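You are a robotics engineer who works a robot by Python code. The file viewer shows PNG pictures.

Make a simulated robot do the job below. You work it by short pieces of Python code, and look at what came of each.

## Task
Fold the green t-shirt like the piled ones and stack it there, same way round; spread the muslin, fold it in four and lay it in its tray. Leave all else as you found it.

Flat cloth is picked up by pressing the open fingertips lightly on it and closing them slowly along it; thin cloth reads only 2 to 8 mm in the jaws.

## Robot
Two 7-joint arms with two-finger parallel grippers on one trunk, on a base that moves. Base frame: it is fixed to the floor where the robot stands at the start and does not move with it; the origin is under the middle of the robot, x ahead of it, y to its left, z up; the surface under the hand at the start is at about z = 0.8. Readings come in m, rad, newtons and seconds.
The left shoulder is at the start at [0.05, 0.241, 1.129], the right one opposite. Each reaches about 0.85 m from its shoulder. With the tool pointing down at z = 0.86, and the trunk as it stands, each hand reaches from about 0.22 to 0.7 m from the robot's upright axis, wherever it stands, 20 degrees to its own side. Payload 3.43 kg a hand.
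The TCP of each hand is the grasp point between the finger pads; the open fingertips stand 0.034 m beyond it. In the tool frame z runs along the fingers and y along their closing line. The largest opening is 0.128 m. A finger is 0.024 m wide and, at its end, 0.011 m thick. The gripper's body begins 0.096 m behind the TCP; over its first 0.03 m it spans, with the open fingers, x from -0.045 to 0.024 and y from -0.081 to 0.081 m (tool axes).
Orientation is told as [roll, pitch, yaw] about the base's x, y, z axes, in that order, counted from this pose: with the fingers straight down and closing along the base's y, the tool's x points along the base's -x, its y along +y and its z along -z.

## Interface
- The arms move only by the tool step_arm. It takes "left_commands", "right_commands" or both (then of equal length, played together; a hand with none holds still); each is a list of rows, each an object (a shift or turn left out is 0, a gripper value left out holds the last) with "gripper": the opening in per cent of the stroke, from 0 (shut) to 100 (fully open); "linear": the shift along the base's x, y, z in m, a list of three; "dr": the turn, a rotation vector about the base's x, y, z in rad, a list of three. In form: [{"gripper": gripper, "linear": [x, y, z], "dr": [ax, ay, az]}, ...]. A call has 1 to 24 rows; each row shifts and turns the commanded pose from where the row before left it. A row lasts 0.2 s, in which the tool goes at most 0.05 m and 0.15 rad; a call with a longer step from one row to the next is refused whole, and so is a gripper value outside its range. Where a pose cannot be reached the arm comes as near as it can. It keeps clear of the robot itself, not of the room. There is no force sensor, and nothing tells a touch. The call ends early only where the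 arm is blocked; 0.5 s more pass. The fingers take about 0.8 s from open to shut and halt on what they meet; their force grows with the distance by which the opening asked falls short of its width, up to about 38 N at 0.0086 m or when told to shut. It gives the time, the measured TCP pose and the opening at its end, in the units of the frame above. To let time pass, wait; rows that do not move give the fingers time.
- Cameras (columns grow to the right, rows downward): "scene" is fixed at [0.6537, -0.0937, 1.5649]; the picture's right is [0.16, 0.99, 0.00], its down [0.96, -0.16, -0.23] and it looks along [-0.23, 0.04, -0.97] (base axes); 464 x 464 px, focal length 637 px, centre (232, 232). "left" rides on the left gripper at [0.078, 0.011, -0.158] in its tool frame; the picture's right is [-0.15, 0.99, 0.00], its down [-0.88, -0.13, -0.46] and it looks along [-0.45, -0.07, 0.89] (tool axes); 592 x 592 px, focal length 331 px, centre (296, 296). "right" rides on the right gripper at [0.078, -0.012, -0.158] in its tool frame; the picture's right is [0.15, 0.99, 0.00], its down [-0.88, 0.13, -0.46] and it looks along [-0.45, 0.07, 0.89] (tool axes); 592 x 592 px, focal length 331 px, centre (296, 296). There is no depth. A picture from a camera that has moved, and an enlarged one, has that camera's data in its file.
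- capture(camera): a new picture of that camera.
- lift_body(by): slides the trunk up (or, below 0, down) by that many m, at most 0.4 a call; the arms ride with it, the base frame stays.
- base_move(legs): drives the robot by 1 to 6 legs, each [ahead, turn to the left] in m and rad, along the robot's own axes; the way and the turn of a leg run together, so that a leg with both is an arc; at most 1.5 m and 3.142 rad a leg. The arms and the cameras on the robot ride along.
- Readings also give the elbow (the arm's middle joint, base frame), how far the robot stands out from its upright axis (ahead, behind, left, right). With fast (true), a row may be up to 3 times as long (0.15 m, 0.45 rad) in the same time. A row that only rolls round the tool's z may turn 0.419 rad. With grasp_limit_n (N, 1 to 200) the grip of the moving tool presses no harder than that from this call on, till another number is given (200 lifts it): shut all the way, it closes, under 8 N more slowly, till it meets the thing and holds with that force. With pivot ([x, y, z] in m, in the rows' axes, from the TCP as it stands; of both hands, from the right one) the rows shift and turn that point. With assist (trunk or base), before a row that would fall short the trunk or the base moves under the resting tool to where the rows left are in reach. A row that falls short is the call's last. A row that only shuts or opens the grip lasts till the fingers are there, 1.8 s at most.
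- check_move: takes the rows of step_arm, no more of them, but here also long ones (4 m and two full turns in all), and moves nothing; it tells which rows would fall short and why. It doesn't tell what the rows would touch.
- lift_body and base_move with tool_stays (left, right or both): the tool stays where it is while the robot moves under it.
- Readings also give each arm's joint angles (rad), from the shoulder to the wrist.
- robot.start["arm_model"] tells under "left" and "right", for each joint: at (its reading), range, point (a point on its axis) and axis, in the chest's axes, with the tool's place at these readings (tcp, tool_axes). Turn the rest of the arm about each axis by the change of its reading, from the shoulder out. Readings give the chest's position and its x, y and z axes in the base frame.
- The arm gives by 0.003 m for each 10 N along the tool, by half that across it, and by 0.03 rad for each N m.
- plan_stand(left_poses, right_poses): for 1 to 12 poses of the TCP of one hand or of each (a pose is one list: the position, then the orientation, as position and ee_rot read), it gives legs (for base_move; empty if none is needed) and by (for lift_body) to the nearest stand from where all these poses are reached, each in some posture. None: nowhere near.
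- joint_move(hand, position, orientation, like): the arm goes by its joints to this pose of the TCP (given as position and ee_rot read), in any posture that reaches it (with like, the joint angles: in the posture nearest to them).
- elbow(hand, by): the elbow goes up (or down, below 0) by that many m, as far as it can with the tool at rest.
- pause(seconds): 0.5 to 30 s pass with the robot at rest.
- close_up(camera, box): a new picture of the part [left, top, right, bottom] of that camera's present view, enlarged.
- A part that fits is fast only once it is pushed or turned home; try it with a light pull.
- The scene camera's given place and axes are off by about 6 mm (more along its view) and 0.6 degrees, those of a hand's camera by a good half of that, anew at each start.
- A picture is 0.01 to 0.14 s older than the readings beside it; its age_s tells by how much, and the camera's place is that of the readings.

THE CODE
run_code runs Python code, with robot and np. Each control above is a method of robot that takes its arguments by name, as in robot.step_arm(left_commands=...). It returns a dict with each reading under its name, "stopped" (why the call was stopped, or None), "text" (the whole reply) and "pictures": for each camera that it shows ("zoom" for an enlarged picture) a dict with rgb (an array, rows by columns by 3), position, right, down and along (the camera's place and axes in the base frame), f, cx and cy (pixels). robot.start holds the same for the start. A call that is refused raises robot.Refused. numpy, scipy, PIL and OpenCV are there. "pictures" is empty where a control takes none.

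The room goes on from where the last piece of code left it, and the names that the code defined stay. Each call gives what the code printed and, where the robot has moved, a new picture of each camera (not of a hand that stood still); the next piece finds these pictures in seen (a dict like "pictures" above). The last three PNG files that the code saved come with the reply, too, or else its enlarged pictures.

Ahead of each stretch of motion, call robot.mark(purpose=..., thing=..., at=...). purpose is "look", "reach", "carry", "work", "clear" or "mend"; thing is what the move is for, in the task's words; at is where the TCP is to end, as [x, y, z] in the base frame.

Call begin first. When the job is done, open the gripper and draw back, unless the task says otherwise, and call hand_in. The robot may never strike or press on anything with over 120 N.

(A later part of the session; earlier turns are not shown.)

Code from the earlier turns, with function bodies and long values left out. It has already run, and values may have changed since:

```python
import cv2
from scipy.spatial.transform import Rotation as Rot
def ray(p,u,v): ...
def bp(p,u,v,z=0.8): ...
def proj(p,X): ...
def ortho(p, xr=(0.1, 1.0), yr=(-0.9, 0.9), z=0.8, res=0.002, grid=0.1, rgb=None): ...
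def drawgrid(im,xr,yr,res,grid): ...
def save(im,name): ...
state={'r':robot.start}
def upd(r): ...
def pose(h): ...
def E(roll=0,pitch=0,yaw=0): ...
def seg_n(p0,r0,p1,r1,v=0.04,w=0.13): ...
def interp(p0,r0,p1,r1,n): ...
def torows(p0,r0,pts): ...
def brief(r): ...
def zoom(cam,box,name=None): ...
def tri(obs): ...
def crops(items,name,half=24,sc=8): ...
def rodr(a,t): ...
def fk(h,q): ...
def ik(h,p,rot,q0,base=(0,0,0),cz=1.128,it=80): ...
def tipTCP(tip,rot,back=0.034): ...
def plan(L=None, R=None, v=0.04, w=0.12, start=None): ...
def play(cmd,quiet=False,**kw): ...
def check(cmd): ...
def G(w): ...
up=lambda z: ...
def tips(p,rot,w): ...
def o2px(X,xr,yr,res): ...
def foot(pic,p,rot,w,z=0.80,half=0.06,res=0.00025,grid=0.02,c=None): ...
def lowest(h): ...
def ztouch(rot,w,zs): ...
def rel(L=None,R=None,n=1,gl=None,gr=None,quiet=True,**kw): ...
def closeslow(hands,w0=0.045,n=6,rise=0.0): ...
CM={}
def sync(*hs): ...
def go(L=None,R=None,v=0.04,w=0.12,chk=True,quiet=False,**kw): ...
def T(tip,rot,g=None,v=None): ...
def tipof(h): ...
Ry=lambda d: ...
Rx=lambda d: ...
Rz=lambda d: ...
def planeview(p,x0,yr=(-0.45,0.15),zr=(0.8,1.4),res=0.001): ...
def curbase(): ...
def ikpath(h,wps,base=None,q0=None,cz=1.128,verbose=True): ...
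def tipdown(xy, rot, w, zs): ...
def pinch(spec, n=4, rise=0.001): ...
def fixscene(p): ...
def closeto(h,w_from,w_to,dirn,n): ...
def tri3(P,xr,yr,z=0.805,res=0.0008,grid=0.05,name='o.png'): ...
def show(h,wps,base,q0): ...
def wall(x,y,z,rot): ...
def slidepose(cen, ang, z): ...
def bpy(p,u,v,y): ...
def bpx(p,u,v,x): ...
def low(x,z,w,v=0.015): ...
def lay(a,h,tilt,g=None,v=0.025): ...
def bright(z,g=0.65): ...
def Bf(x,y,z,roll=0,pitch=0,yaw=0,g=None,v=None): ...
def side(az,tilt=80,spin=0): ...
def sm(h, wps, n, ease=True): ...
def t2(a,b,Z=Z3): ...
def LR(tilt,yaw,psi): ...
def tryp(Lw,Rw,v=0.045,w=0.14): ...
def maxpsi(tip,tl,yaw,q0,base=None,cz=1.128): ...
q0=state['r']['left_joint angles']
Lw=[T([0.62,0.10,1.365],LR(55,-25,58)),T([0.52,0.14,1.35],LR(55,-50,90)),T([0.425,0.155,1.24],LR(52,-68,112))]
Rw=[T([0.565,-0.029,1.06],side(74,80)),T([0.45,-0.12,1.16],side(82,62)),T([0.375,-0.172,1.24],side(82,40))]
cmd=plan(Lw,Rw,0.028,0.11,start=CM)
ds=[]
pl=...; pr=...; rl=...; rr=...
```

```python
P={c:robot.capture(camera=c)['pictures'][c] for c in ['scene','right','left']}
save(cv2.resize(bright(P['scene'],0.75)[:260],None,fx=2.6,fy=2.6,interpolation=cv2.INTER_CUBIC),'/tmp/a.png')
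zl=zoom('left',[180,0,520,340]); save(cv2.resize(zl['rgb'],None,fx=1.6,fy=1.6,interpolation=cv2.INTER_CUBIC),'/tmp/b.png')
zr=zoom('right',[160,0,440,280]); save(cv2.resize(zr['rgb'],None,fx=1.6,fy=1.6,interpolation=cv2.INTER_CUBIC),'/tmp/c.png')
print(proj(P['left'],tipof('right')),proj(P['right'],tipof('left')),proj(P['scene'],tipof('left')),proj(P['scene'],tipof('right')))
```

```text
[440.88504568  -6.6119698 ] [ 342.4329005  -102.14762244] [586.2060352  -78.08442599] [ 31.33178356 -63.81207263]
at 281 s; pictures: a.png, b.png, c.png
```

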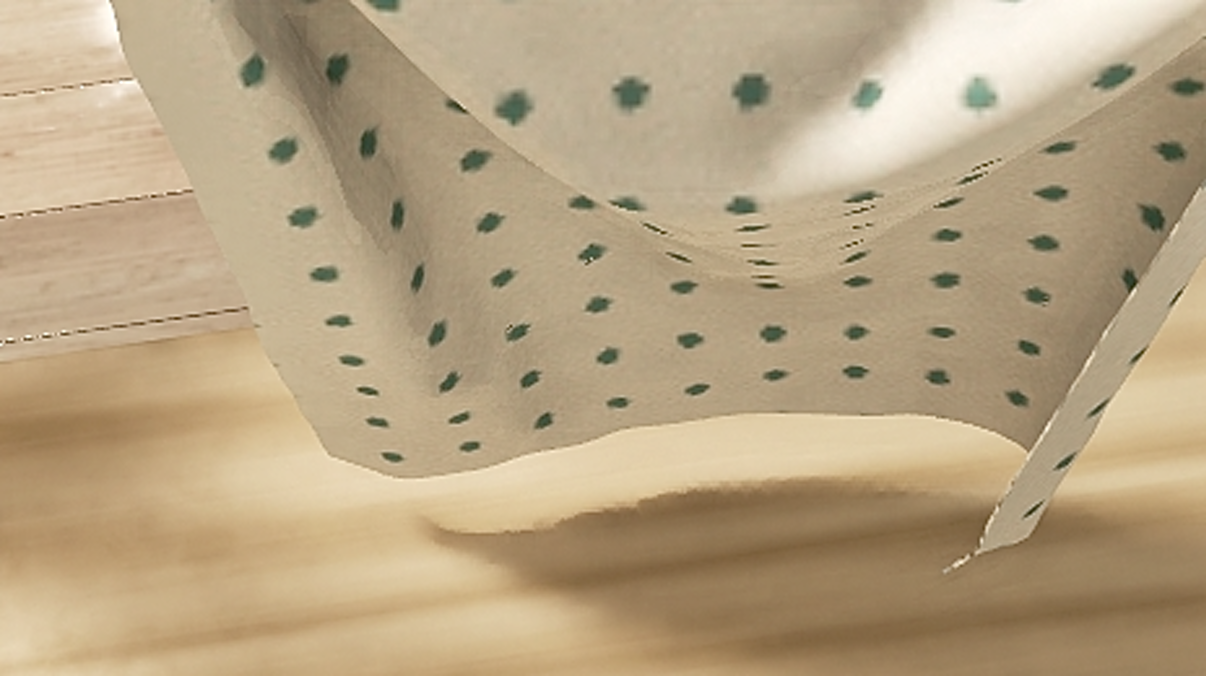

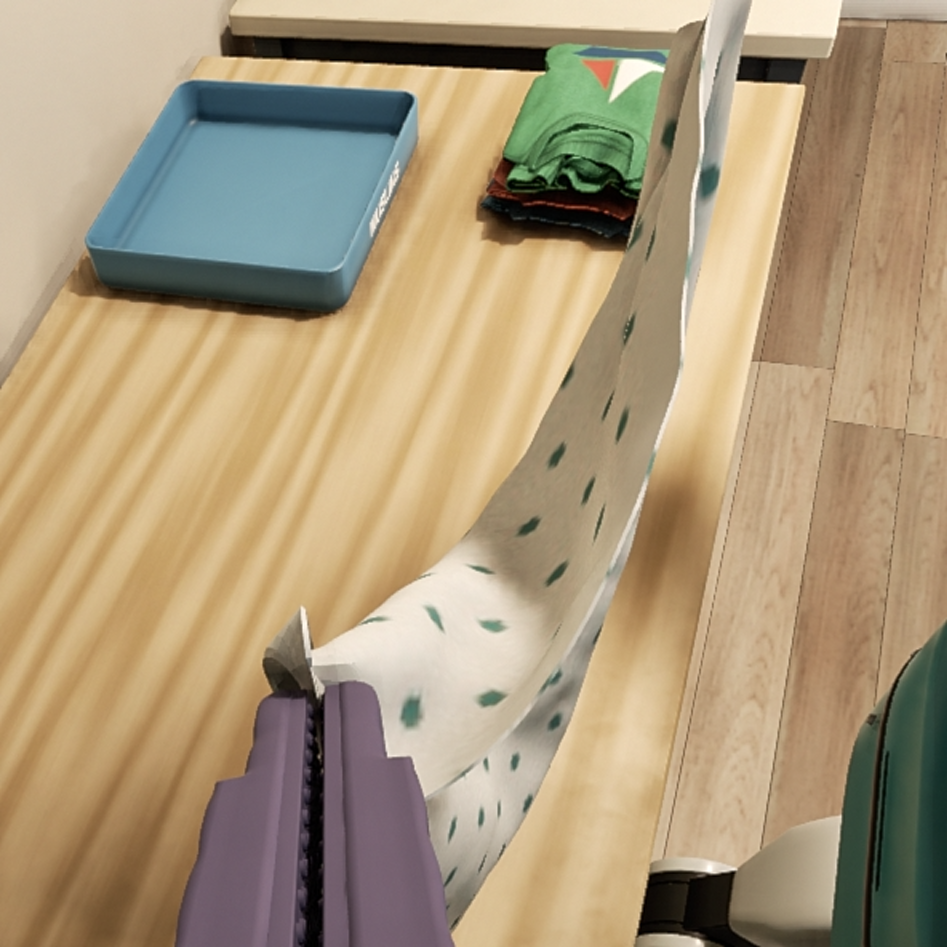

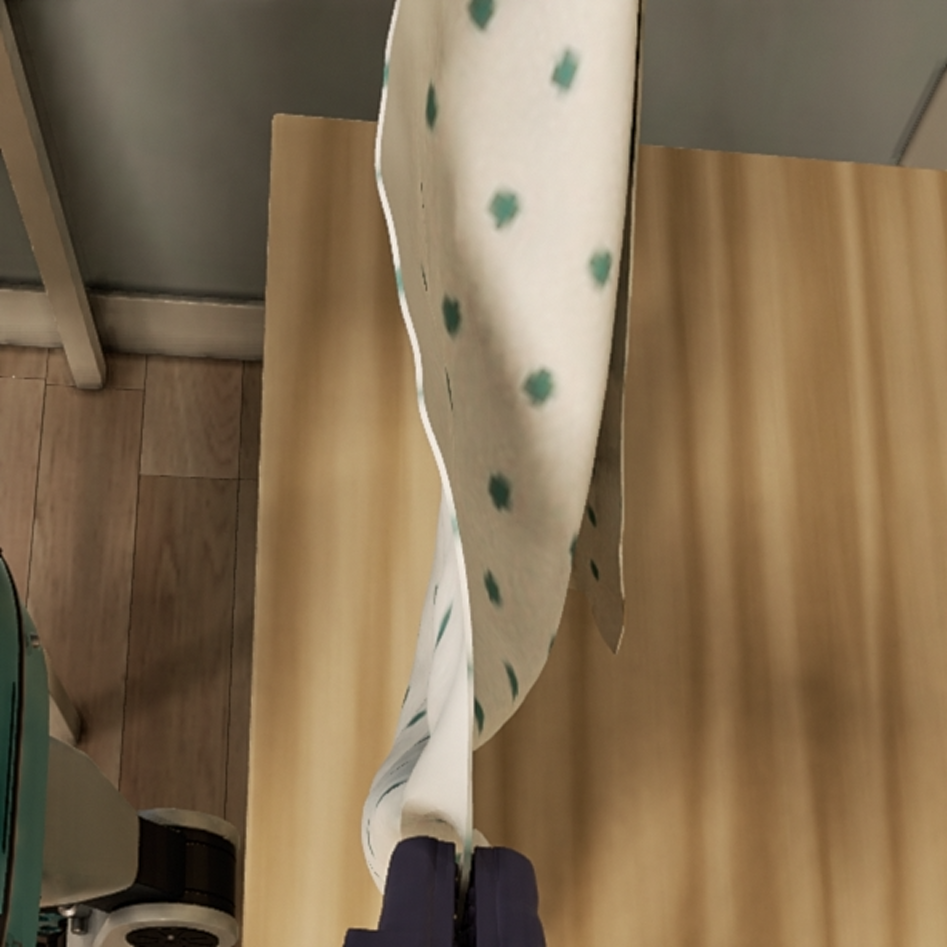

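```python
q0=state['r']['left_joint angles']
for hd,cz in [(0,1.128),(0,1.22),(25,1.128),(25,1.22)]:
  b=(0.065,-0.016,np.radians(hd))
  for tip in ([0.44,0.18,1.23],):
    print(hd,cz,tip)
    for tl,yaw in [(50,-68),(70,-70),(85,-70),(70,-45),(85,-45),(60,-90),(85,-20)]:
        print('  ',tl,yaw,maxpsi(tip,tl,yaw,q0,b,cz))
```

```text
0 1.128 [0.44, 0.18, 1.23]
   50 -68 (130, [2.88, 1.24, -2.14, 1.85, 2.57, -1.34, 3.0], [0.16, 0.51, 1.24])
   70 -70 (130, [2.39, 1.54, -1.71, 2.0, 2.6, -1.13, 2.9], [0.14, 0.53, 1.15])
   85 -70 (150, [2.25, 1.69, -1.74, 2.11, 2.81, -0.92, 2.97], [0.1, 0.54, 1.11])
   70 -45 (150, [0.91, 2.1, -0.26, 2.33, 2.7, -0.64, 3.0], [0.01, 0.5, 1.24])
   85 -45 (170, [1.25, 2.07, -0.75, 2.49, 2.86, -0.38, 3.0], [-0.01, 0.5, 1.18])
   60 -90 (130, [2.44, 1.23, -1.87, 1.65, 2.8, -1.47, 2.92], [0.2, 0.51, 1.22])
   85 -20 None
0 1.22 [0.44, 0.18, 1.23]
   50 -68 (130, [2.64, 1.45, -2.04, 2.09, 2.38, -1.24, 3.0], [0.15, 0.53, 1.26])
   70 -70 (160, [1.0, 1.77, -0.7, 2.16, 2.78, -0.92, 3.0], [0.08, 0.53, 1.26])
   85 -70 (170, [2.03, 1.8, -1.84, 2.19, 2.86, -0.86, 2.97], [0.07, 0.53, 1.19])
   70 -45 None
   85 -45 None
   60 -90 (150, [2.77, 1.29, -2.49, 1.83, 2.85, -1.3, 3.0], [0.17, 0.52, 1.3])
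   85 -20 None
25 1.128 [0.44, 0.18, 1.23]
   50 -68 (150, [2.44, 0.67, -1.94, 1.51, 2.86, -1.22, 2.94], [0.09, 0.46, 1.32])
   70 -70 (150, [2.07, 0.88, -1.63, 1.66, 2.86, -1.04, 2.88], [0.08, 0.51, 1.23])
   85 -70 (160, [1.66, 0.96, -1.28, 1.77, 2.86, -0.91, 2.96], [0.08, 0.52, 1.15])
   70 -45 (160, [2.63, 0.99, -2.12, 2.07, 2.75, -0.51, 3.0], [-0.01, 0.49, 1.28])
   85 -45 (170, [2.32, 1.15, -1.95, 2.21, 2.86, -0.26, 2.88], [-0.01, 0.52, 1.22])
   60 -90 (140, [2.04, 0.56, -1.58, 1.19, 2.86, -1.56, 2.88], [0.17, 0.46, 1.25])
   85 -20 None
25 1.22 [0.44, 0.18, 1.23]
   50 -68 (160, [2.39, 0.74, -2.07, 1.73, 2.84, -1.01, 3.0], [0.08, 0.47, 1.39])
   70 -70 (160, [1.96, 0.95, -1.74, 1.81, 2.86, -0.91, 2.86], [0.07, 0.52, 1.29])
   85 -70 (170, [1.46, 1.0, -1.32, 1.85, 2.86, -0.86, 2.92], [0.07, 0.53, 1.2])
   70 -45 (170, [2.5, 1.04, -2.24, 2.23, 2.71, -0.31, 3.0], [-0.0, 0.51, 1.35])
   85 -45 (190, [1.91, 1.22, -1.81, 2.31, 2.86, -0.17, 2.94], [-0.0, 0.53, 1.26])
   60 -90 (150, [1.97, 0.66, -1.72, 1.39, 2.86, -1.39, 2.89], [0.15, 0.48, 1.32])
   85 -20 None
at 281 s; pictures: none, as the robot has not moved
```

```python
def pd(L,R): return np.linalg.norm(L[0]+L[1].apply([0,0,-0.034])-(R[0]+R[1].apply([-0.012,0,-0.016])))
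Lw=[T([0.455,0.168,1.235],LR(68,-58,135)),T([0.485,0.175,1.23],LR(82,-48,163))]
Rw=[T([0.378,-0.166,1.232],side(78,34)),T([0.38,-0.162,1.225],side(73,28))]
print([pd(a,b) for a,b in zip(Lw,Rw)])
ikpath('left',Lw); ikpath('right',Rw)
cmd=plan(Lw,Rw,0.02,0.11,start=CM); print(check(cmd))
```

```text
[np.float64(0.34338376632019174), np.float64(0.3512229464934701)]
  left [0.44 0.19 1.25] err 0.014 [ 2.97  1.49 -2.24  2.08  2.45 -1.01  3.  ] elb [0.13 0.53 1.16] wr [0.34 0.39 1.33]
  left [0.46 0.2  1.23] err 0.000 [ 0.89  1.92 -0.44  2.33  2.75 -0.41  3.  ] elb [0.05 0.52 1.2 ] wr [0.31 0.37 1.27]
  right [ 0.37 -0.18  1.26] err 0.000 [ 2.66  1.03 -1.74  1.83 -0.56  1.57 -0.3 ] elb [ 0.2  -0.51  1.28] wr [ 0.35 -0.31  1.46]
  right [ 0.38 -0.18  1.26] err 0.000 [ 2.7   0.95 -1.76  1.83 -0.59  1.6  -0.19] elb [ 0.21 -0.5   1.3 ] wr [ 0.34 -0.28  1.46]
10 rows: left hand would fall short: row 5, 6, 7, 8, 9, 10 (row 5: joint 1, 7 at its end (1 is at the shoulder); short by 0.006 m and 0.087 rad; another posture of the arm reaches the last pose; with assist the robot looks for a place from which the rows are in reach)
False
at 281 s; pictures: scene
```

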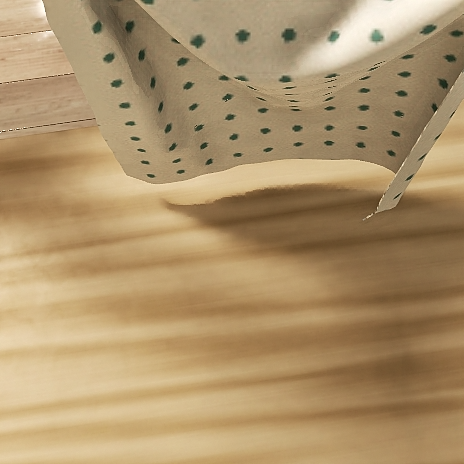

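```python
def chk(Lw=None,Rw=None,v=0.045,w=0.14):
    cmd=plan(Lw,Rw,v,w,start=CM); n=len(next(iter(cmd.values())))
    import io,contextlib
    f=io.StringIO()
    with contextlib.redirect_stdout(f): ok=check(cmd)
    return ok,f.getvalue()[:150].strip()
for tip in ([0.48,0.18,1.22],[0.53,0.165,1.22]):
  for tl,yaw in [(85,-75),(95,-75),(95,-60),(105,-65),(105,-50)]:
    res=[]
    for psi in (150,165,180,195):
        mid=(np.array(tip)+tipof('left'))/2
        ok,t=chk([T(tip,LR(tl,min(yaw,-70),125)),T(tip,LR(tl,yaw,psi))]); res.append(ok)
    print(tip,tl,yaw,res)
```

```text
[0.48, 0.18, 1.22] 85 -75 [False, False, False, False]
[0.48, 0.18, 1.22] 95 -75 [False, False, False, False]
[0.48, 0.18, 1.22] 95 -60 [False, False, False, False]
[0.48, 0.18, 1.22] 105 -65 [False, False, False, False]
[0.48, 0.18, 1.22] 105 -50 [False, False, False, False]
[0.53, 0.165, 1.22] 85 -75 [True, False, False, False]
[0.53, 0.165, 1.22] 95 -75 [True, True, False, False]
[0.53, 0.165, 1.22] 95 -60 [True, True, False, False]
[0.53, 0.165, 1.22] 105 -65 [False, False, False, False]
[0.53, 0.165, 1.22] 105 -50 [False, False, False, False]
at 281 s; pictures: scene
```

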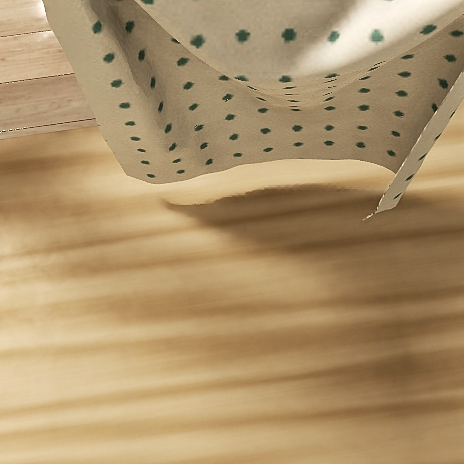

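```python
Rw=[T([0.385,-0.162,1.23],side(75,33)),T([0.39,-0.158,1.22],side(70,27))]
for tl,yaw,psi in [(90,-65,160),(90,-65,150),(85,-70,145),(80,-70,140),(70,-70,135)]:
    Lw=[T([0.485,0.168,1.228],LR(tl-8,-70,122)),T([0.515,0.172,1.22],LR(tl,yaw,psi))]
    ok,t=chk(Lw,Rw,0.02,0.11); print(tl,yaw,psi,ok,[round(pd(a,b),3) for a,b in zip(Lw,Rw)])
    if ok: break
if ok:
    robot.mark(purpose='work',thing='muslin',at=Lw[-1][0].tolist())
    r=go(Lw,Rw,v=0.02,w=0.11,chk=False)
    r=upd(robot.pause(seconds=2))
```

```text
90 -65 160 True [np.float64(0.345), np.float64(0.351)]
t 284.1 stopped: None
  left [0.5021, 0.2016, 1.2188] [  90.1   45.2 -154.9] w 0.0022 q [0.738, 1.534, -0.396, 2.032, 2.871, -0.698, 2.861] elb [0.1426, 0.5355, 1.1237]
  right [0.3874, -0.1719, 1.2482] [   0.2   27.3 -109.8] w 0.0017 q [2.644, 0.93, -1.709, 1.82, -0.648, 1.6, -0.124] elb [0.218, -0.4951, 1.2985]
  base [0.0647, -0.0164, 0.003] chest [0.0668, -0.0167, 1.1244] [-0.299, 0.102]
at 286 s; pictures: scene, right, left
```

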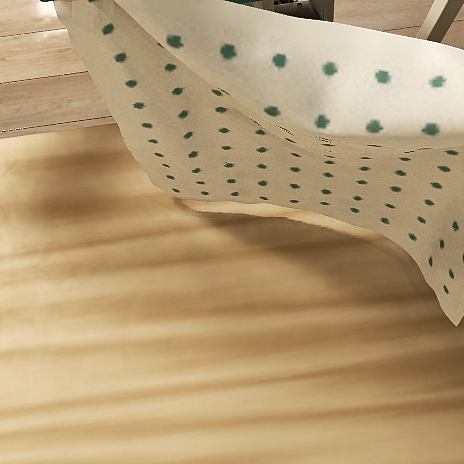

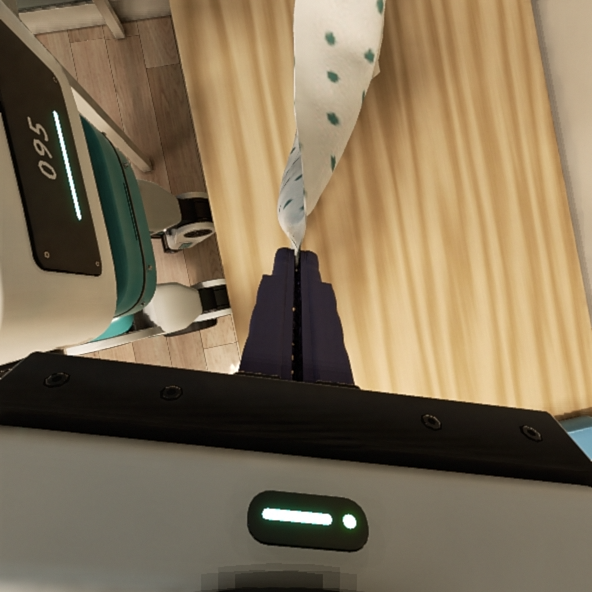

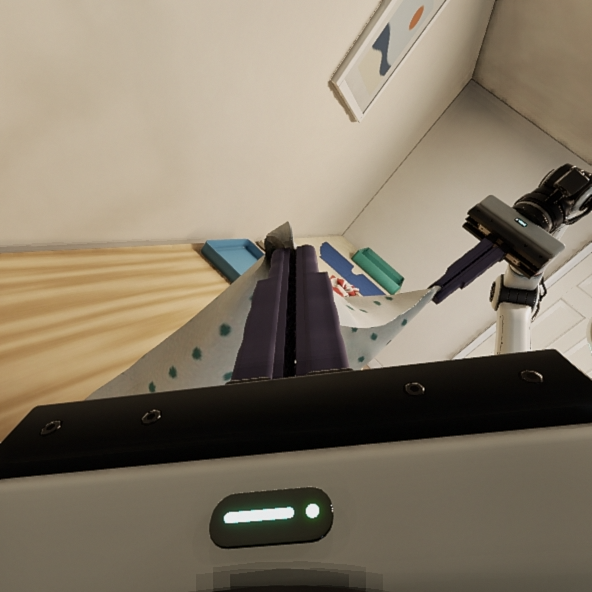

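```python
P={c:robot.capture(camera=c)['pictures'][c] for c in ['scene','right','left']}
save(cv2.resize(bright(P['scene'],0.75)[:360],None,fx=2.4,fy=2.4,interpolation=cv2.INTER_CUBIC),'/tmp/a.png')
zl=zoom('left',[210,170,490,450]); save(cv2.resize(bright(zl,0.8),None,fx=1.6,fy=1.6,interpolation=cv2.INTER_CUBIC),'/tmp/b.png')
zr=zoom('right',[180,0,460,280]); save(cv2.resize(zr['rgb'],None,fx=1.6,fy=1.6,interpolation=cv2.INTER_CUBIC),'/tmp/c.png')
```

```text
at 286 s; pictures: a.png, b.png, c.png
```

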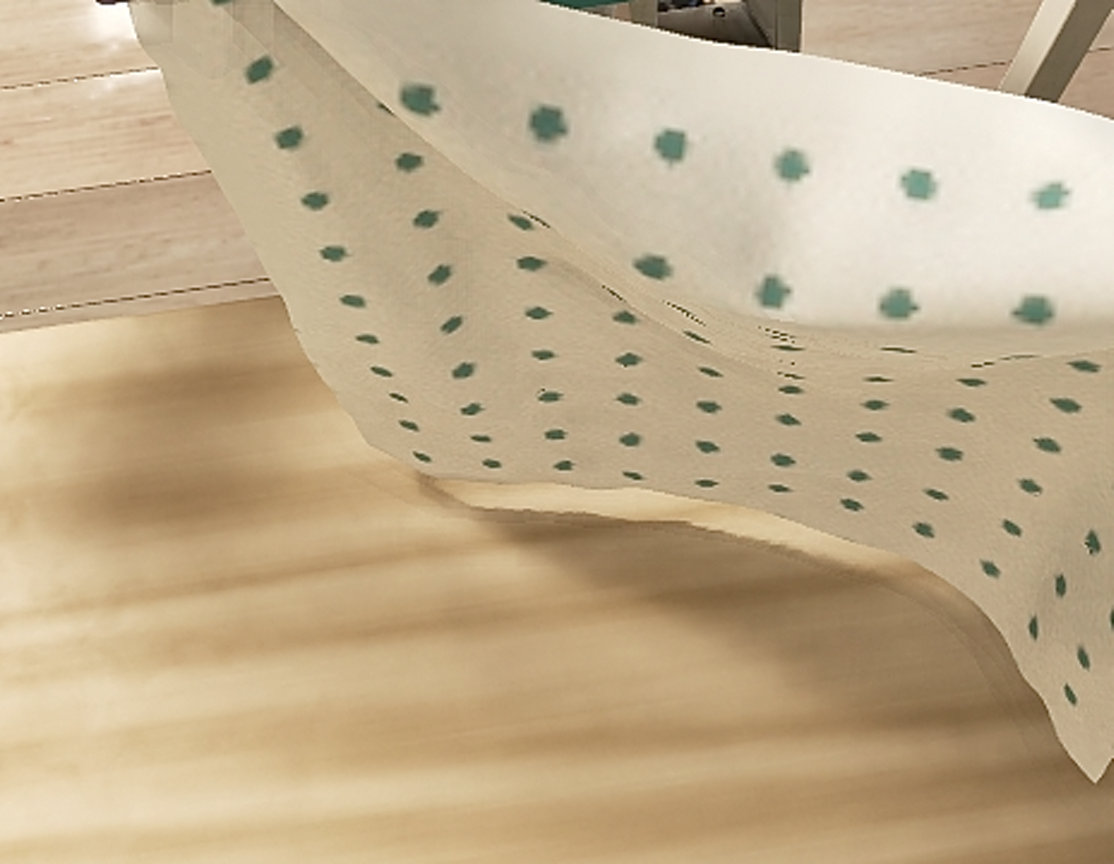

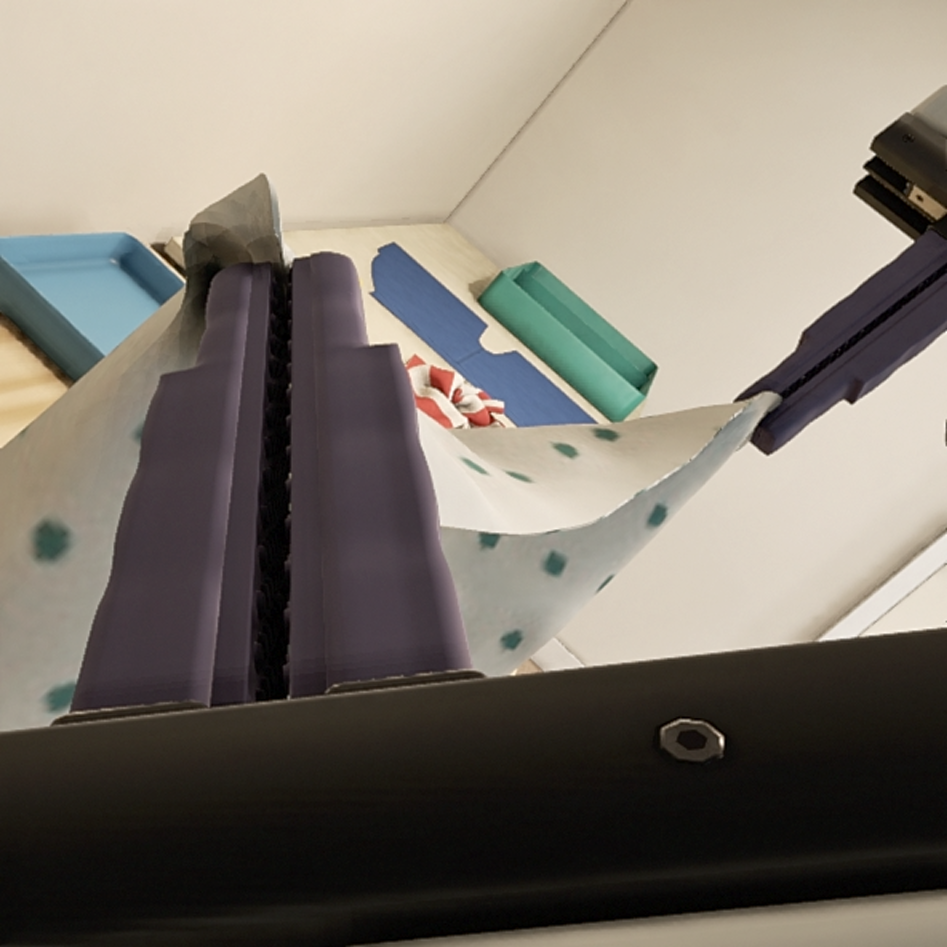

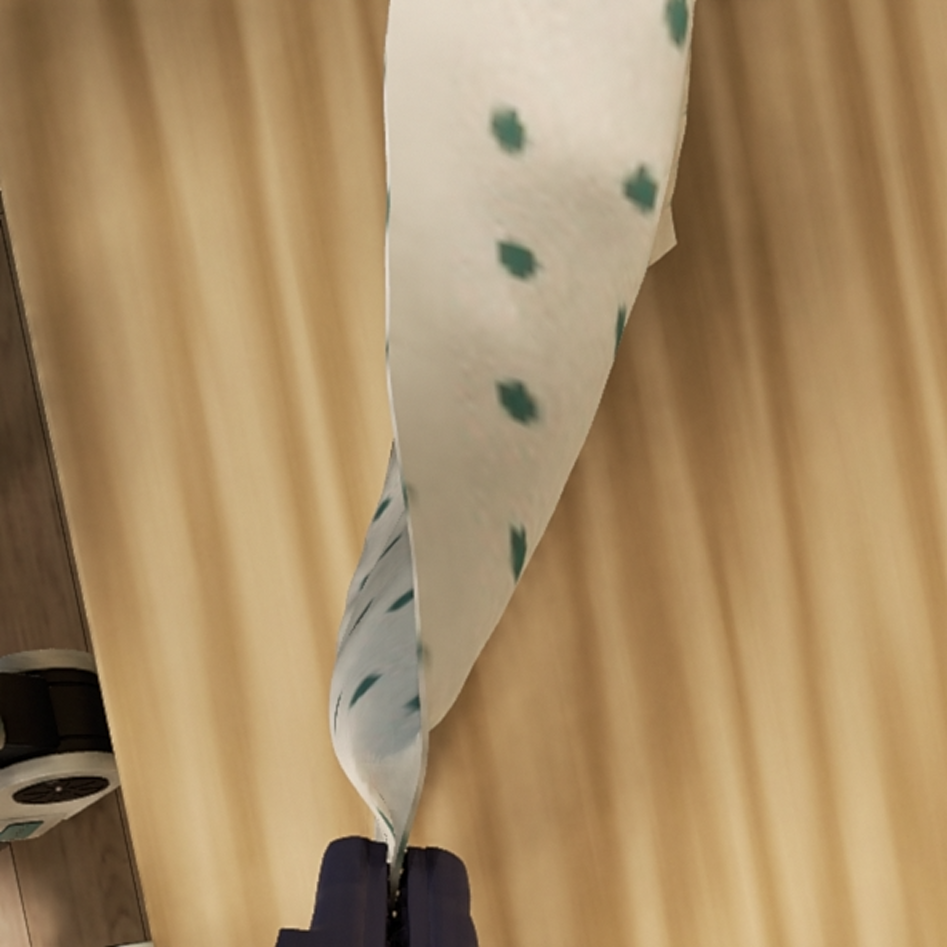

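```python
S=fixscene(P['scene'])
for n,(u,v) in dict(C=(370,445),m1=(600,487),m2=(900,556),B=(1095,780)).items(): print(n,np.round(bp(S,u/2.4,v/2.4,0.82),3))
print('leg foot',bp(P['right'],148,168,0.0))
for z in (0,0.2,0.4,0.6): print(z,np.round(bp(S,426,40,z),2), np.round(proj(P['right'],bp(S,426,40,z))))
zz=zoom('right',[0,0,220,220]); save(bright(zz),'/tmp/a.png')
def mk(xl,yl,z,al,sep,Lr,Rr):
    a=np.radians(al); L=T([xl,yl,z],Lr)
    R=T([xl-sep*np.sin(a),yl-sep*np.cos(a),z],Rr); return L,R
for tl,yaw,psi in [(88,-55,160),(88,-60,150),(85,-65,140)]:
    W=[mk(0.435,0.185,1.215,17,0.365,LR(tl,yaw,psi),side(73,27)),
       mk(0.52,0.165,1.11,16,0.368,LR(80,-58,psi+10),side(74,18)),
       mk(0.66,0.13,0.97,14,0.37,LR(65,-50,175),side(76,8)),
       mk(0.80,0.10,0.86,14,0.372,LR(55,-40,180),E(0,-5,-14)*Rz(-90))]
    Lw=[w[0] for w in W]; Rw=[w[1] for w in W]
    print(tl,yaw,psi,chk(Lw,None),chk(None,Rw),[round(pd(*w),3) for w in W])
ikpath('left',Lw); ikpath('right',Rw);
```

```text
C [ 0.395 -0.145  0.82 ]
m1 [ 0.435 -0.033  0.82 ]
m2 [0.495 0.109 0.82 ]
B [0.619 0.178 0.82 ]
leg foot [-0.02011373  0.46099446  0.        ]
0 [-0.17  0.58  0.  ] [105. 147.]
0.2 [-0.07  0.49  0.2 ] [111. 140.]
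0.4 [0.04 0.41 0.4 ] [121. 131.]
0.6 [0.14 0.32 0.6 ] [134. 116.]
88 -55 160 (False, '14 rows: left hand would fall short: row 11, 12, 13, 14 (row 11: joint 1, 5 at its end (1 is at the shoulder); short by 0.011 m and 0.0 rad; another p') (True, '15 rows: every row is in reach') [np.float64(0.363), np.float64(0.363), np.float64(0.361), np.float64(0.36)]
88 -60 150 (False, '14 rows: left hand would fall short: row 11, 12, 13, 14 (row 11: joint 1, 5 at its end (1 is at the shoulder); short by 0.011 m and 0.0 rad; another p') (True, '15 rows: every row is in reach') [np.float64(0.363), np.float64(0.363), np.float64(0.361), np.float64(0.36)]
85 -65 140 (False, '15 rows: left hand would fall short: row 12, 13, 14, 15 (row 12: joint 1, 5 at its end (1 is at the shoulder); short by 0.011 m and 0.0 rad; another p') (True, '15 rows: every row is in reach') [np.float64(0.363), np.float64(0.363), np.float64(0.361), np.float64(0.36)]
  left [0.42 0.22 1.22] err 0.000 [ 1.74  1.8  -1.3   2.21  2.86 -0.82  2.63] elb [0.06 0.53 1.12] wr [0.32 0.43 1.24]
  left [0.5  0.19 1.12] err 0.000 [ 1.58  1.63 -1.47  2.2   2.67 -0.51  2.57] elb [0.12 0.54 1.13] wr [0.38 0.39 1.16]
  left [0.64 0.15 0.98] err 0.000 [ 1.93  1.07 -2.17  1.85  2.53 -0.2   3.  ] elb [0.27 0.49 1.17] wr [0.5  0.32 1.08]
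  left [0.78 0.12 0.88] err 0.000 [ 1.69  0.52 -2.21  1.19  2.68 -0.18  3.  ] elb [0.39 0.37 1.15] wr [0.63 0.24 1.01]
  right [ 0.32 -0.18  1.25] err 0.000 [ 2.72  1.02 -1.66  1.96 -0.55  1.63 -0.06] elb [ 0.19 -0.51  1.29] wr [ 0.29 -0.28  1.46]
  right [ 0.42 -0.2   1.14] err 0.000 [ 2.49  0.99 -1.82  1.99 -0.82  1.54 -0.25] elb [ 0.24 -0.51  1.27] wr [ 0.4  -0.27  1.37]
  right [ 0.57 -0.23  1.  ] err 0.000 [ 2.11  0.75 -2.    1.58 -1.11  1.41 -0.59] elb [ 0.33 -0.45  1.24] wr [ 0.56 -0.27  1.24]
  right [ 0.71 -0.26  0.89] err 0.000 [ 1.77  0.38 -2.06  0.87 -1.21  1.31 -0.91] elb [ 0.41 -0.36  1.18] wr [ 0.69 -0.26  1.13]
at 286 s; pictures: scene, a.png
```

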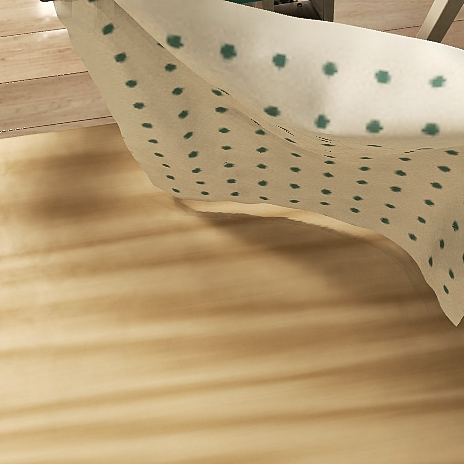

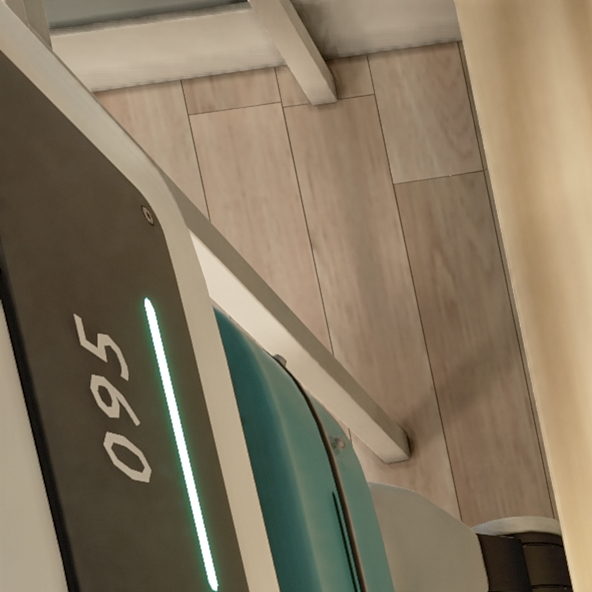

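```python
import itertools
W0=mk(0.415,0.19,1.215,16,0.368,LR(88,-58,155),side(74,27))
print(chk([W0[0]],[W0[1]]),pd(*W0))
good=[]
for o2,o3 in itertools.product([(70,-65,165),(65,-70,150),(70,-50,150),(55,-60,140),(75,-75,175)],[(55,-60,175),(60,-70,185),(50,-60,155),(45,-45,140),(65,-60,190)]):
    W=[W0,mk(0.52,0.165,1.10,15,0.372,LR(80,-62,160),side(75,18)),
       mk(0.66,0.135,0.975,14,0.376,LR(*o2),side(76,8)),
       mk(0.79,0.11,0.86,13,0.38,LR(*o3),E(0,-5,-13)*Rz(-90))]
    ok,t=chk([w[0] for w in W],None)
    print(o2,o3,ok,t[9:70])
```

```text
(True, '3 rows: every row is in reach') 0.366110770831613
(70, -65, 165) (55, -60, 175) False left hand would fall short: row 10, 11, 12, 14, 15, 16 (row 1
(70, -65, 165) (60, -70, 185) False left hand would fall short: row 10, 11, 12, 13, 14, 15, 16 (r
(70, -65, 165) (50, -60, 155) False left hand would fall short: row 10, 11, 12, 15, 16 (row 10: j
(70, -65, 165) (45, -45, 140) False left hand would fall short: row 10, 11, 12 (row 10: joint 1, 
(70, -65, 165) (65, -60, 190) False left hand would fall short: row 10, 11, 12, 13, 14, 15, 16 (r
(65, -70, 150) (55, -60, 175) False left hand would fall short: row 10, 11, 12, 13, 14, 15, 16 (r
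(65, -70, 150) (60, -70, 185) False left hand would fall short: row 10, 11, 12, 13, 14, 15, 16, 1
(65, -70, 150) (50, -60, 155) False left hand would fall short: row 10, 11, 12, 14, 15, 16 (row 1
(65, -70, 150) (45, -45, 140) False left hand would fall short: row 10, 11, 12 (row 10: joint 1, 
(65, -70, 150) (65, -60, 190) False left hand would fall short: row 10, 11, 12, 13, 14, 15, 16, 1
(70, -50, 150) (55, -60, 175) False left hand would fall short: row 11, 12, 13, 14, 15, 16, 17 (r
(70, -50, 150) (60, -70, 185) False left hand would fall short: row 11, 12, 13, 14, 15, 16, 17, 1
(70, -50, 150) (50, -60, 155) False left hand would fall short: row 11, 12, 13, 14, 15, 16 (row 1
(70, -50, 150) (45, -45, 140) False left hand would fall short: row 11, 12, 16 (row 11: joint 1, 
(70, -50, 150) (65, -60, 190) False left hand would fall short: row 11, 12, 13, 14, 15, 16, 17, 1
(55, -60, 140) (55, -60, 175) False left hand would fall short: row 14, 15, 16, 17 (row 14: joint
(55, -60, 140) (60, -70, 185) False left hand would fall short: row 14, 15, 16, 17, 18, 19 (row 1
(55, -60, 140) (50, -60, 155) False left hand would fall short: row 14, 15, 16 (row 14: joint 1, 
(55, -60, 140) (45, -45, 140) False left hand would fall short: row 15, 16 (row 15: joint 1, 2, 5
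(55, -60, 140) (65, -60, 190) False left hand would fall short: row 14, 15, 16, 17, 18, 19 (row 1
(75, -75, 175) (55, -60, 175) False left hand would fall short: row 9, 10, 11, 12 (row 9: joint 1
(75, -75, 175) (60, -70, 185) False left hand would fall short: row 9, 10, 11, 12, 15, 16 (row 9:
(75, -75, 175) (50, -60, 155) False left hand would fall short: row 9, 10, 11, 12 (row 9: joint 1
(75, -75, 175) (45, -45, 140) False left hand would fall short: row 9, 10, 11, 12 (row 9: joint 1
(75, -75, 175) (65, -60, 190) False left hand would fall short: row 9, 10, 11, 12, 14, 15, 16 (ro
at 286 s; pictures: scene
```

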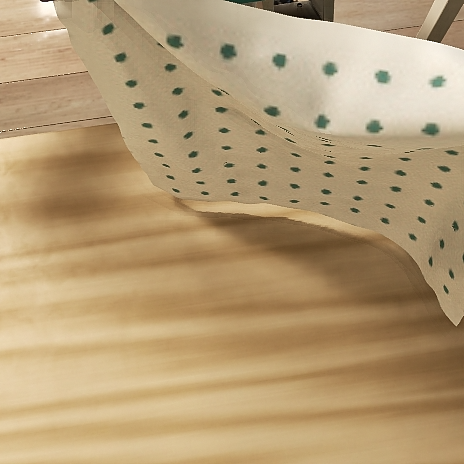

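```python
for o1,o2,o3 in itertools.product([(80,-50,160)],[(65,-35,150),(55,-40,140),(60,-25,140),(45,-45,130)],[(50,-15,150),(45,-25,140),(40,-25,120),(55,-10,170),(35,-20,100)]):
    W=[W0,mk(0.52,0.165,1.10,15,0.372,LR(*o1),side(75,18)),
       mk(0.66,0.135,0.975,14,0.376,LR(*o2),side(76,8)),
       mk(0.79,0.11,0.86,13,0.38,LR(*o3),E(0,-5,-13)*Rz(-90))]
    ok,t=chk([w[0] for w in W],None)
    print(o2,o3,ok,t[9:110])
```

```text
(65, -35, 150) (50, -15, 150) False left hand would fall short: row 8, 9, 10, 11, 12 (row 8: joint 1, 7 at its end (1 is at the shoulder)
(65, -35, 150) (45, -25, 140) False left hand would fall short: row 8, 9, 10, 11, 12 (row 8: joint 1, 7 at its end (1 is at the shoulder)
(65, -35, 150) (40, -25, 120) False left hand would fall short: row 8, 9, 10, 11, 12 (row 8: joint 1, 7 at its end (1 is at the shoulder)
(65, -35, 150) (55, -10, 170) False left hand would fall short: row 8, 9, 10, 11, 12 (row 8: joint 1, 7 at its end (1 is at the shoulder)
(65, -35, 150) (35, -20, 100) False left hand would fall short: row 8, 9, 10, 11, 12 (row 8: joint 1, 7 at its end (1 is at the shoulder)
(55, -40, 140) (50, -15, 150) False left hand would fall short: row 8, 9, 15, 16 (row 8: joint 1, 7 at its end (1 is at the shoulder); sh
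(55, -40, 140) (45, -25, 140) False left hand would fall short: row 8, 9, 15, 16 (row 8: joint 1, 7 at its end (1 is at the shoulder); sh
(55, -40, 140) (40, -25, 120) False left hand would fall short: row 8, 9, 16 (row 8: joint 1, 7 at its end (1 is at the shoulder); short 
(55, -40, 140) (55, -10, 170) False left hand would fall short: row 8, 9, 15, 16 (row 8: joint 1, 7 at its end (1 is at the shoulder); sh
(55, -40, 140) (35, -20, 100) False left hand would fall short: row 8, 9, 18, 19 (row 8: joint 1, 7 at its end (1 is at the shoulder); sh
(60, -25, 140) (50, -15, 150) False left hand would fall short: row 8, 9, 10, 11, 12, 13 (row 8: joint 1, 7 at its end (1 is at the shoul
(60, -25, 140) (45, -25, 140) False left hand would fall short: row 8, 9, 10, 11, 12, 13 (row 8: joint 1, 7 at its end (1 is at the shoul
(60, -25, 140) (40, -25, 120) False left hand would fall short: row 8, 9, 10, 11, 12, 13 (row 8: joint 1, 7 at its end (1 is at the shoul
(60, -25, 140) (55, -10, 170) False left hand would fall short: row 8, 9, 10, 11, 12, 13, 14, 15, 16, 17 (row 8: joint 1, 7 at its end (1
(60, -25, 140) (35, -20, 100) False left hand would fall short: row 8, 9, 10, 11, 12, 13 (row 8: joint 1, 7 at its end (1 is at the shoul
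(45, -45, 130) (50, -15, 150) False left hand would fall short: row 8, 15, 16, 17 (row 8: joint 1, 7 at its end (1 is at the shoulder); s
(45, -45, 130) (45, -25, 140) False left hand would fall short: row 8, 16, 17 (row 8: joint 1, 7 at its end (1 is at the shoulder); short
(45, -45, 130) (40, -25, 120) False left hand would fall short: row 8, 16, 17 (row 8: joint 1, 7 at its end (1 is at the shoulder); short
(45, -45, 130) (55, -10, 170) False left hand would fall short: row 8, 15, 16, 17, 18 (row 8: joint 1, 7 at its end (1 is at the shoulder
(45, -45, 130) (35, -20, 100) False left hand would fall short: row 8, 17, 18, 19 (row 8: joint 1, 7 at its end (1 is at the shoulder); s
at 286 s; pictures: scene
```

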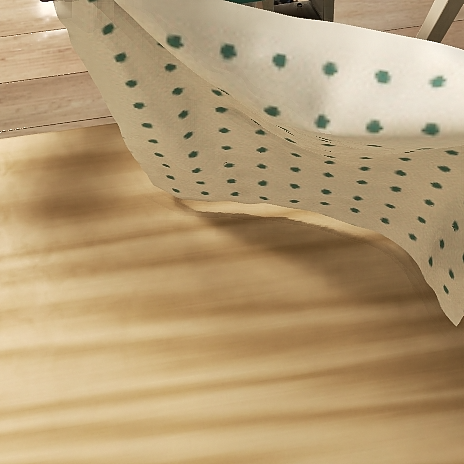

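```python
W0=mk(0.505,0.182,1.21,19,0.368,LR(88,-65,158),side(71,25))
print(chk([W0[0]],[W0[1]]),pd(*W0))
for o1,o2,o3 in itertools.product([(78,-62,160),(65,-65,145)],[(65,-45,160),(60,-55,160),(55,-40,140)],[(62,-20,170),(60,-30,170),(60,-20,140)]):
    W=[W0,mk(0.605,0.15,1.10,18,0.372,LR(*o1),side(73,16)),
       mk(0.74,0.115,0.975,17,0.376,LR(*o2),E(0,-12,-17)*Rz(-90)),
       mk(0.865,0.085,0.865,16,0.38,LR(*o3),E(0,-20,-16)*Rz(-90))]
    ok,t=chk([w[0] for w in W],None)
    print(o1,o2,o3,ok,t[9:110])
print(chk(None,[w[1] for w in W]))
ikpath('left',[w[0] for w in W]);ikpath('right',[w[1] for w in W]);
```

```text
(True, '1 rows: every row is in reach') 0.36535781961856667
(78, -62, 160) (65, -45, 160) (62, -20, 170) False left hand would fall short: row 13 (row 13: joint 3, 5 at its end (1 is at the shoulder); short by 0.
(78, -62, 160) (65, -45, 160) (60, -30, 170) True every row is in reach
(78, -62, 160) (65, -45, 160) (60, -20, 140) False left hand would fall short: row 15 (row 15: joint 3, 5 at its end (1 is at the shoulder); short by 0.
(78, -62, 160) (60, -55, 160) (62, -20, 170) False left hand would fall short: row 14 (row 14: joint 3, 5 at its end (1 is at the shoulder); short by 0.
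(78, -62, 160) (60, -55, 160) (60, -30, 170) True every row is in reach
(78, -62, 160) (60, -55, 160) (60, -20, 140) False left hand would fall short: row 16 (row 16: joint 3, 5 at its end (1 is at the shoulder); short by 0.
(78, -62, 160) (55, -40, 140) (62, -20, 170) False left hand would fall short: row 15 (row 15: joint 3, 5 at its end (1 is at the shoulder); short by 0.
(78, -62, 160) (55, -40, 140) (60, -30, 170) True every row is in reach
(78, -62, 160) (55, -40, 140) (60, -20, 140) False left hand would fall short: row 13, 15 (row 13: joint 3, 7 at its end (1 is at the shoulder); short b
(65, -65, 145) (65, -45, 160) (62, -20, 170) False left hand would fall short: row 14 (row 14: joint 3, 5 at its end (1 is at the shoulder); short by 0.
(65, -65, 145) (65, -45, 160) (60, -30, 170) True every row is in reach
(65, -65, 145) (65, -45, 160) (60, -20, 140) False left hand would fall short: row 16 (row 16: joint 3, 5 at its end (1 is at the shoulder); short by 0.
(65, -65, 145) (60, -55, 160) (62, -20, 170) False left hand would fall short: row 14 (row 14: joint 3, 5 at its end (1 is at the shoulder); short by 0.
(65, -65, 145) (60, -55, 160) (60, -30, 170) True every row is in reach
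(65, -65, 145) (60, -55, 160) (60, -20, 140) False left hand would fall short: row 16 (row 16: joint 3, 5 at its end (1 is at the shoulder); short by 0.
(65, -65, 145) (55, -40, 140) (62, -20, 170) False left hand would fall short: row 14 (row 14: joint 3, 5 at its end (1 is at the shoulder); short by 0.
(65, -65, 145) (55, -40, 140) (60, -30, 170) True every row is in reach
(65, -65, 145) (55, -40, 140) (60, -20, 140) False left hand would fall short: row 14 (row 14: joint 3, 5 at its end (1 is at the shoulder); short by 0.
(True, '14 rows: every row is in reach')
  left [0.49 0.21 1.21] err 0.000 [ 0.14  1.43  0.27  2.04  2.68 -0.79  2.98] elb [0.14 0.53 1.09] wr [0.39 0.43 1.22]
  left [0.59 0.18 1.11] err 0.000 [-0.76  2.03  0.8   1.75  2.86 -0.72  2.53] elb [0.23 0.5  1.23] wr [0.5  0.37 1.21]
  left [0.72 0.13 0.99] err 0.000 [-0.97  2.52  0.64  1.59  2.69 -0.15  2.51] elb [0.34 0.4  1.26] wr [0.57 0.26 1.13]
  left [0.84 0.1  0.88] err 0.118 [-1.15  2.57  0.64  1.54  2.86  0.19  2.11] elb [0.37 0.38 1.22] wr [0.57 0.25 1.05]
  right [ 0.38 -0.18  1.24] err 0.000 [ 2.64  0.94 -1.72  1.85 -0.65  1.63 -0.14] elb [ 0.22 -0.5   1.3 ] wr [ 0.35 -0.27  1.45]
  right [ 0.49 -0.21  1.13] err 0.000 [ 2.38  0.88 -1.87  1.75 -0.9   1.55 -0.39] elb [ 0.27 -0.48  1.28] wr [ 0.47 -0.27  1.36]
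  right [ 0.62 -0.24  1.01] err 0.000 [ 2.13  0.61 -2.06  1.5  -1.3   1.37 -0.49] elb [ 0.35 -0.42  1.26] wr [ 0.58 -0.23  1.24]
  right [ 0.75 -0.28  0.9 ] err 0.000 [ 1.79  0.43 -2.09  1.   -1.43  1.09 -0.73] elb [ 0.4  -0.37  1.18] wr [ 0.67 -0.25  1.12]
at 286 s; pictures: scene
```

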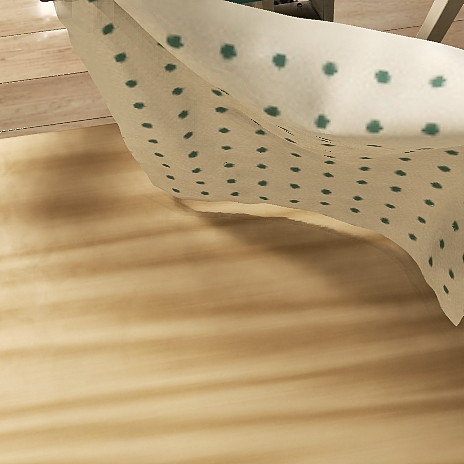

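```python
W0=mk(0.508,0.184,1.214,18.5,0.372,LR(88,-65,160),side(71,22))
print(pd(*W0))
r=go([W0[0]],[W0[1]],v=0.006,w=0.05)
r=upd(robot.pause(seconds=1.5))
```

```text
0.36822677553467026
3 rows: every row is in reach
t 287.1 stopped: None
  left [0.4944, 0.2148, 1.2164] [  87.3   44.8 -156.8] w 0.0022 q [0.176, 1.475, 0.229, 2.025, 2.731, -0.782, 2.991] elb [0.137, 0.5369, 1.1051]
  right [0.3867, -0.1807, 1.2445] [   0.2   22.1 -108.6] w 0.0017 q [2.641, 0.888, -1.719, 1.78, -0.651, 1.681, -0.154] elb [0.2226, -0.4853, 1.3075]
  base [0.0647, -0.0164, 0.003] chest [0.0666, -0.0167, 1.1245] [-0.296, 0.105]
at 289 s; pictures: scene, right, left
```

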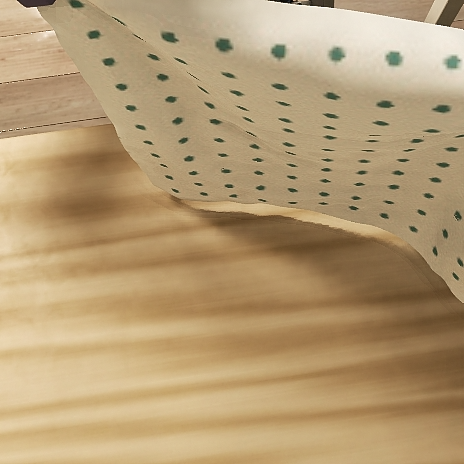

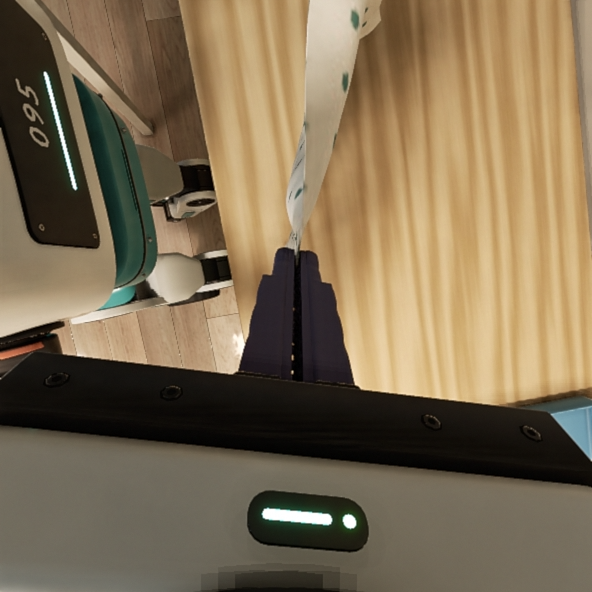

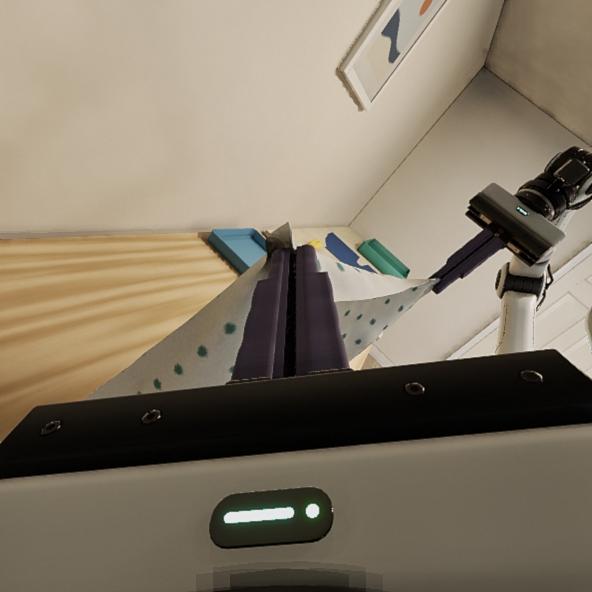

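```python
W=[mk(0.57,0.165,1.165,18.3,0.374,LR(84,-64,160),side(72,19)),
   mk(0.625,0.148,1.10,18,0.375,LR(78,-62,160),side(73,15)),
   mk(0.745,0.113,0.975,17,0.378,LR(62,-48,160),E(0,-12,-17)*Rz(-90)),
   mk(0.865,0.085,0.865,16,0.381,LR(60,-30,170),E(0,-20,-16)*Rz(-90))]
print([round(pd(*w),3) for w in W])
ok,t=chk([w[0] for w in W],[w[1] for w in W],0.03,0.12); print(ok,t)
if ok:
    robot.mark(purpose='work',thing='muslin',at=W[-1][0][0].tolist())
    r=go([w[0] for w in W[:3]],[w[1] for w in W[:3]],v=0.03,w=0.12)
```

```text
[np.float64(0.369), np.float64(0.369), np.float64(0.366), np.float64(0.369)]
True 18 rows: every row is in reach
12 rows: every row is in reach
t 292.1 stopped: None
  left [0.7283, 0.1347, 0.9921] [  41.7   51.4 -179. ] w 0.0022 q [1.721, 0.843, -1.869, 1.492, 2.238, -0.37, 3.007] elb [0.3359, 0.4461, 1.1527]
  right [0.6318, -0.246, 1.006] [  12.     0.2 -106.7] w 0.0017 q [2.126, 0.606, -2.07, 1.463, -1.286, 1.363, -0.525] elb [0.3489, -0.4195, 1.2571]
  base [0.0646, -0.0164, 0.003] chest [0.0678, -0.0155, 1.1259] [-0.296, 0.105]
at 292 s; pictures: scene, right, left
```

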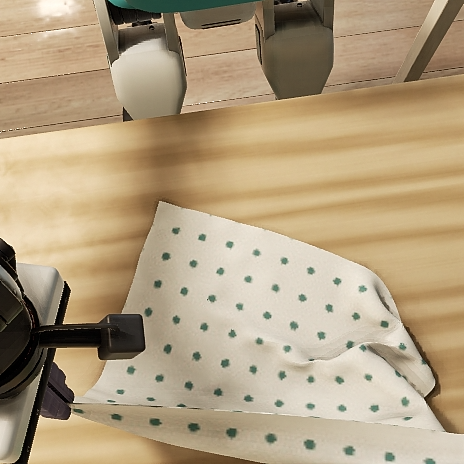

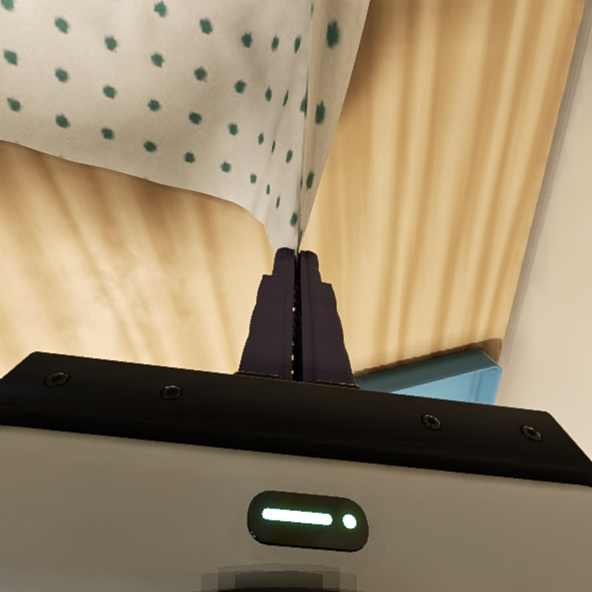

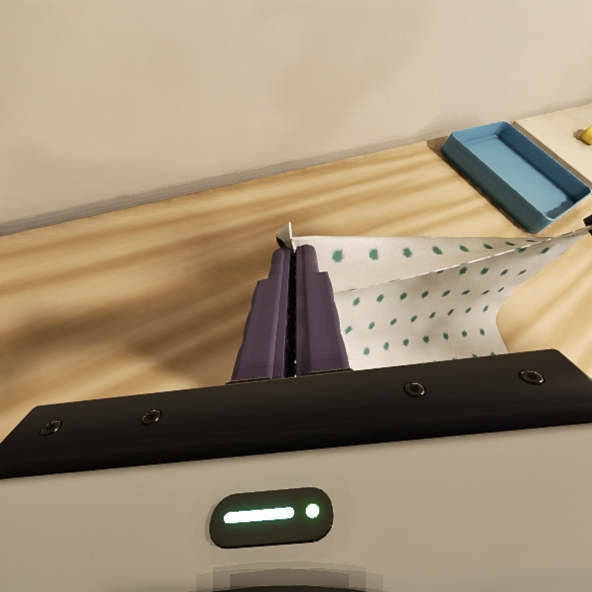

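```python
z3=zoom('scene',[264,240,464,440]); save(cv2.resize(z3['rgb'],None,fx=2,fy=2,interpolation=cv2.INTER_CUBIC),'/tmp/a.png')
zl=zoom('left',[250,130,592,472]); save(cv2.resize(bright(zl,0.9),None,fx=1.6,fy=1.6,interpolation=cv2.INTER_CUBIC),'/tmp/b.png')
S=fixscene(robot.capture(camera='scene')['pictures']['scene'])
save(ortho(S,(0.3,0.8),(-0.3,0.3),0.802,0.0006,0.05),'/tmp/c.png')
```

```text
at 293 s; pictures: a.png, b.png, c.png
```

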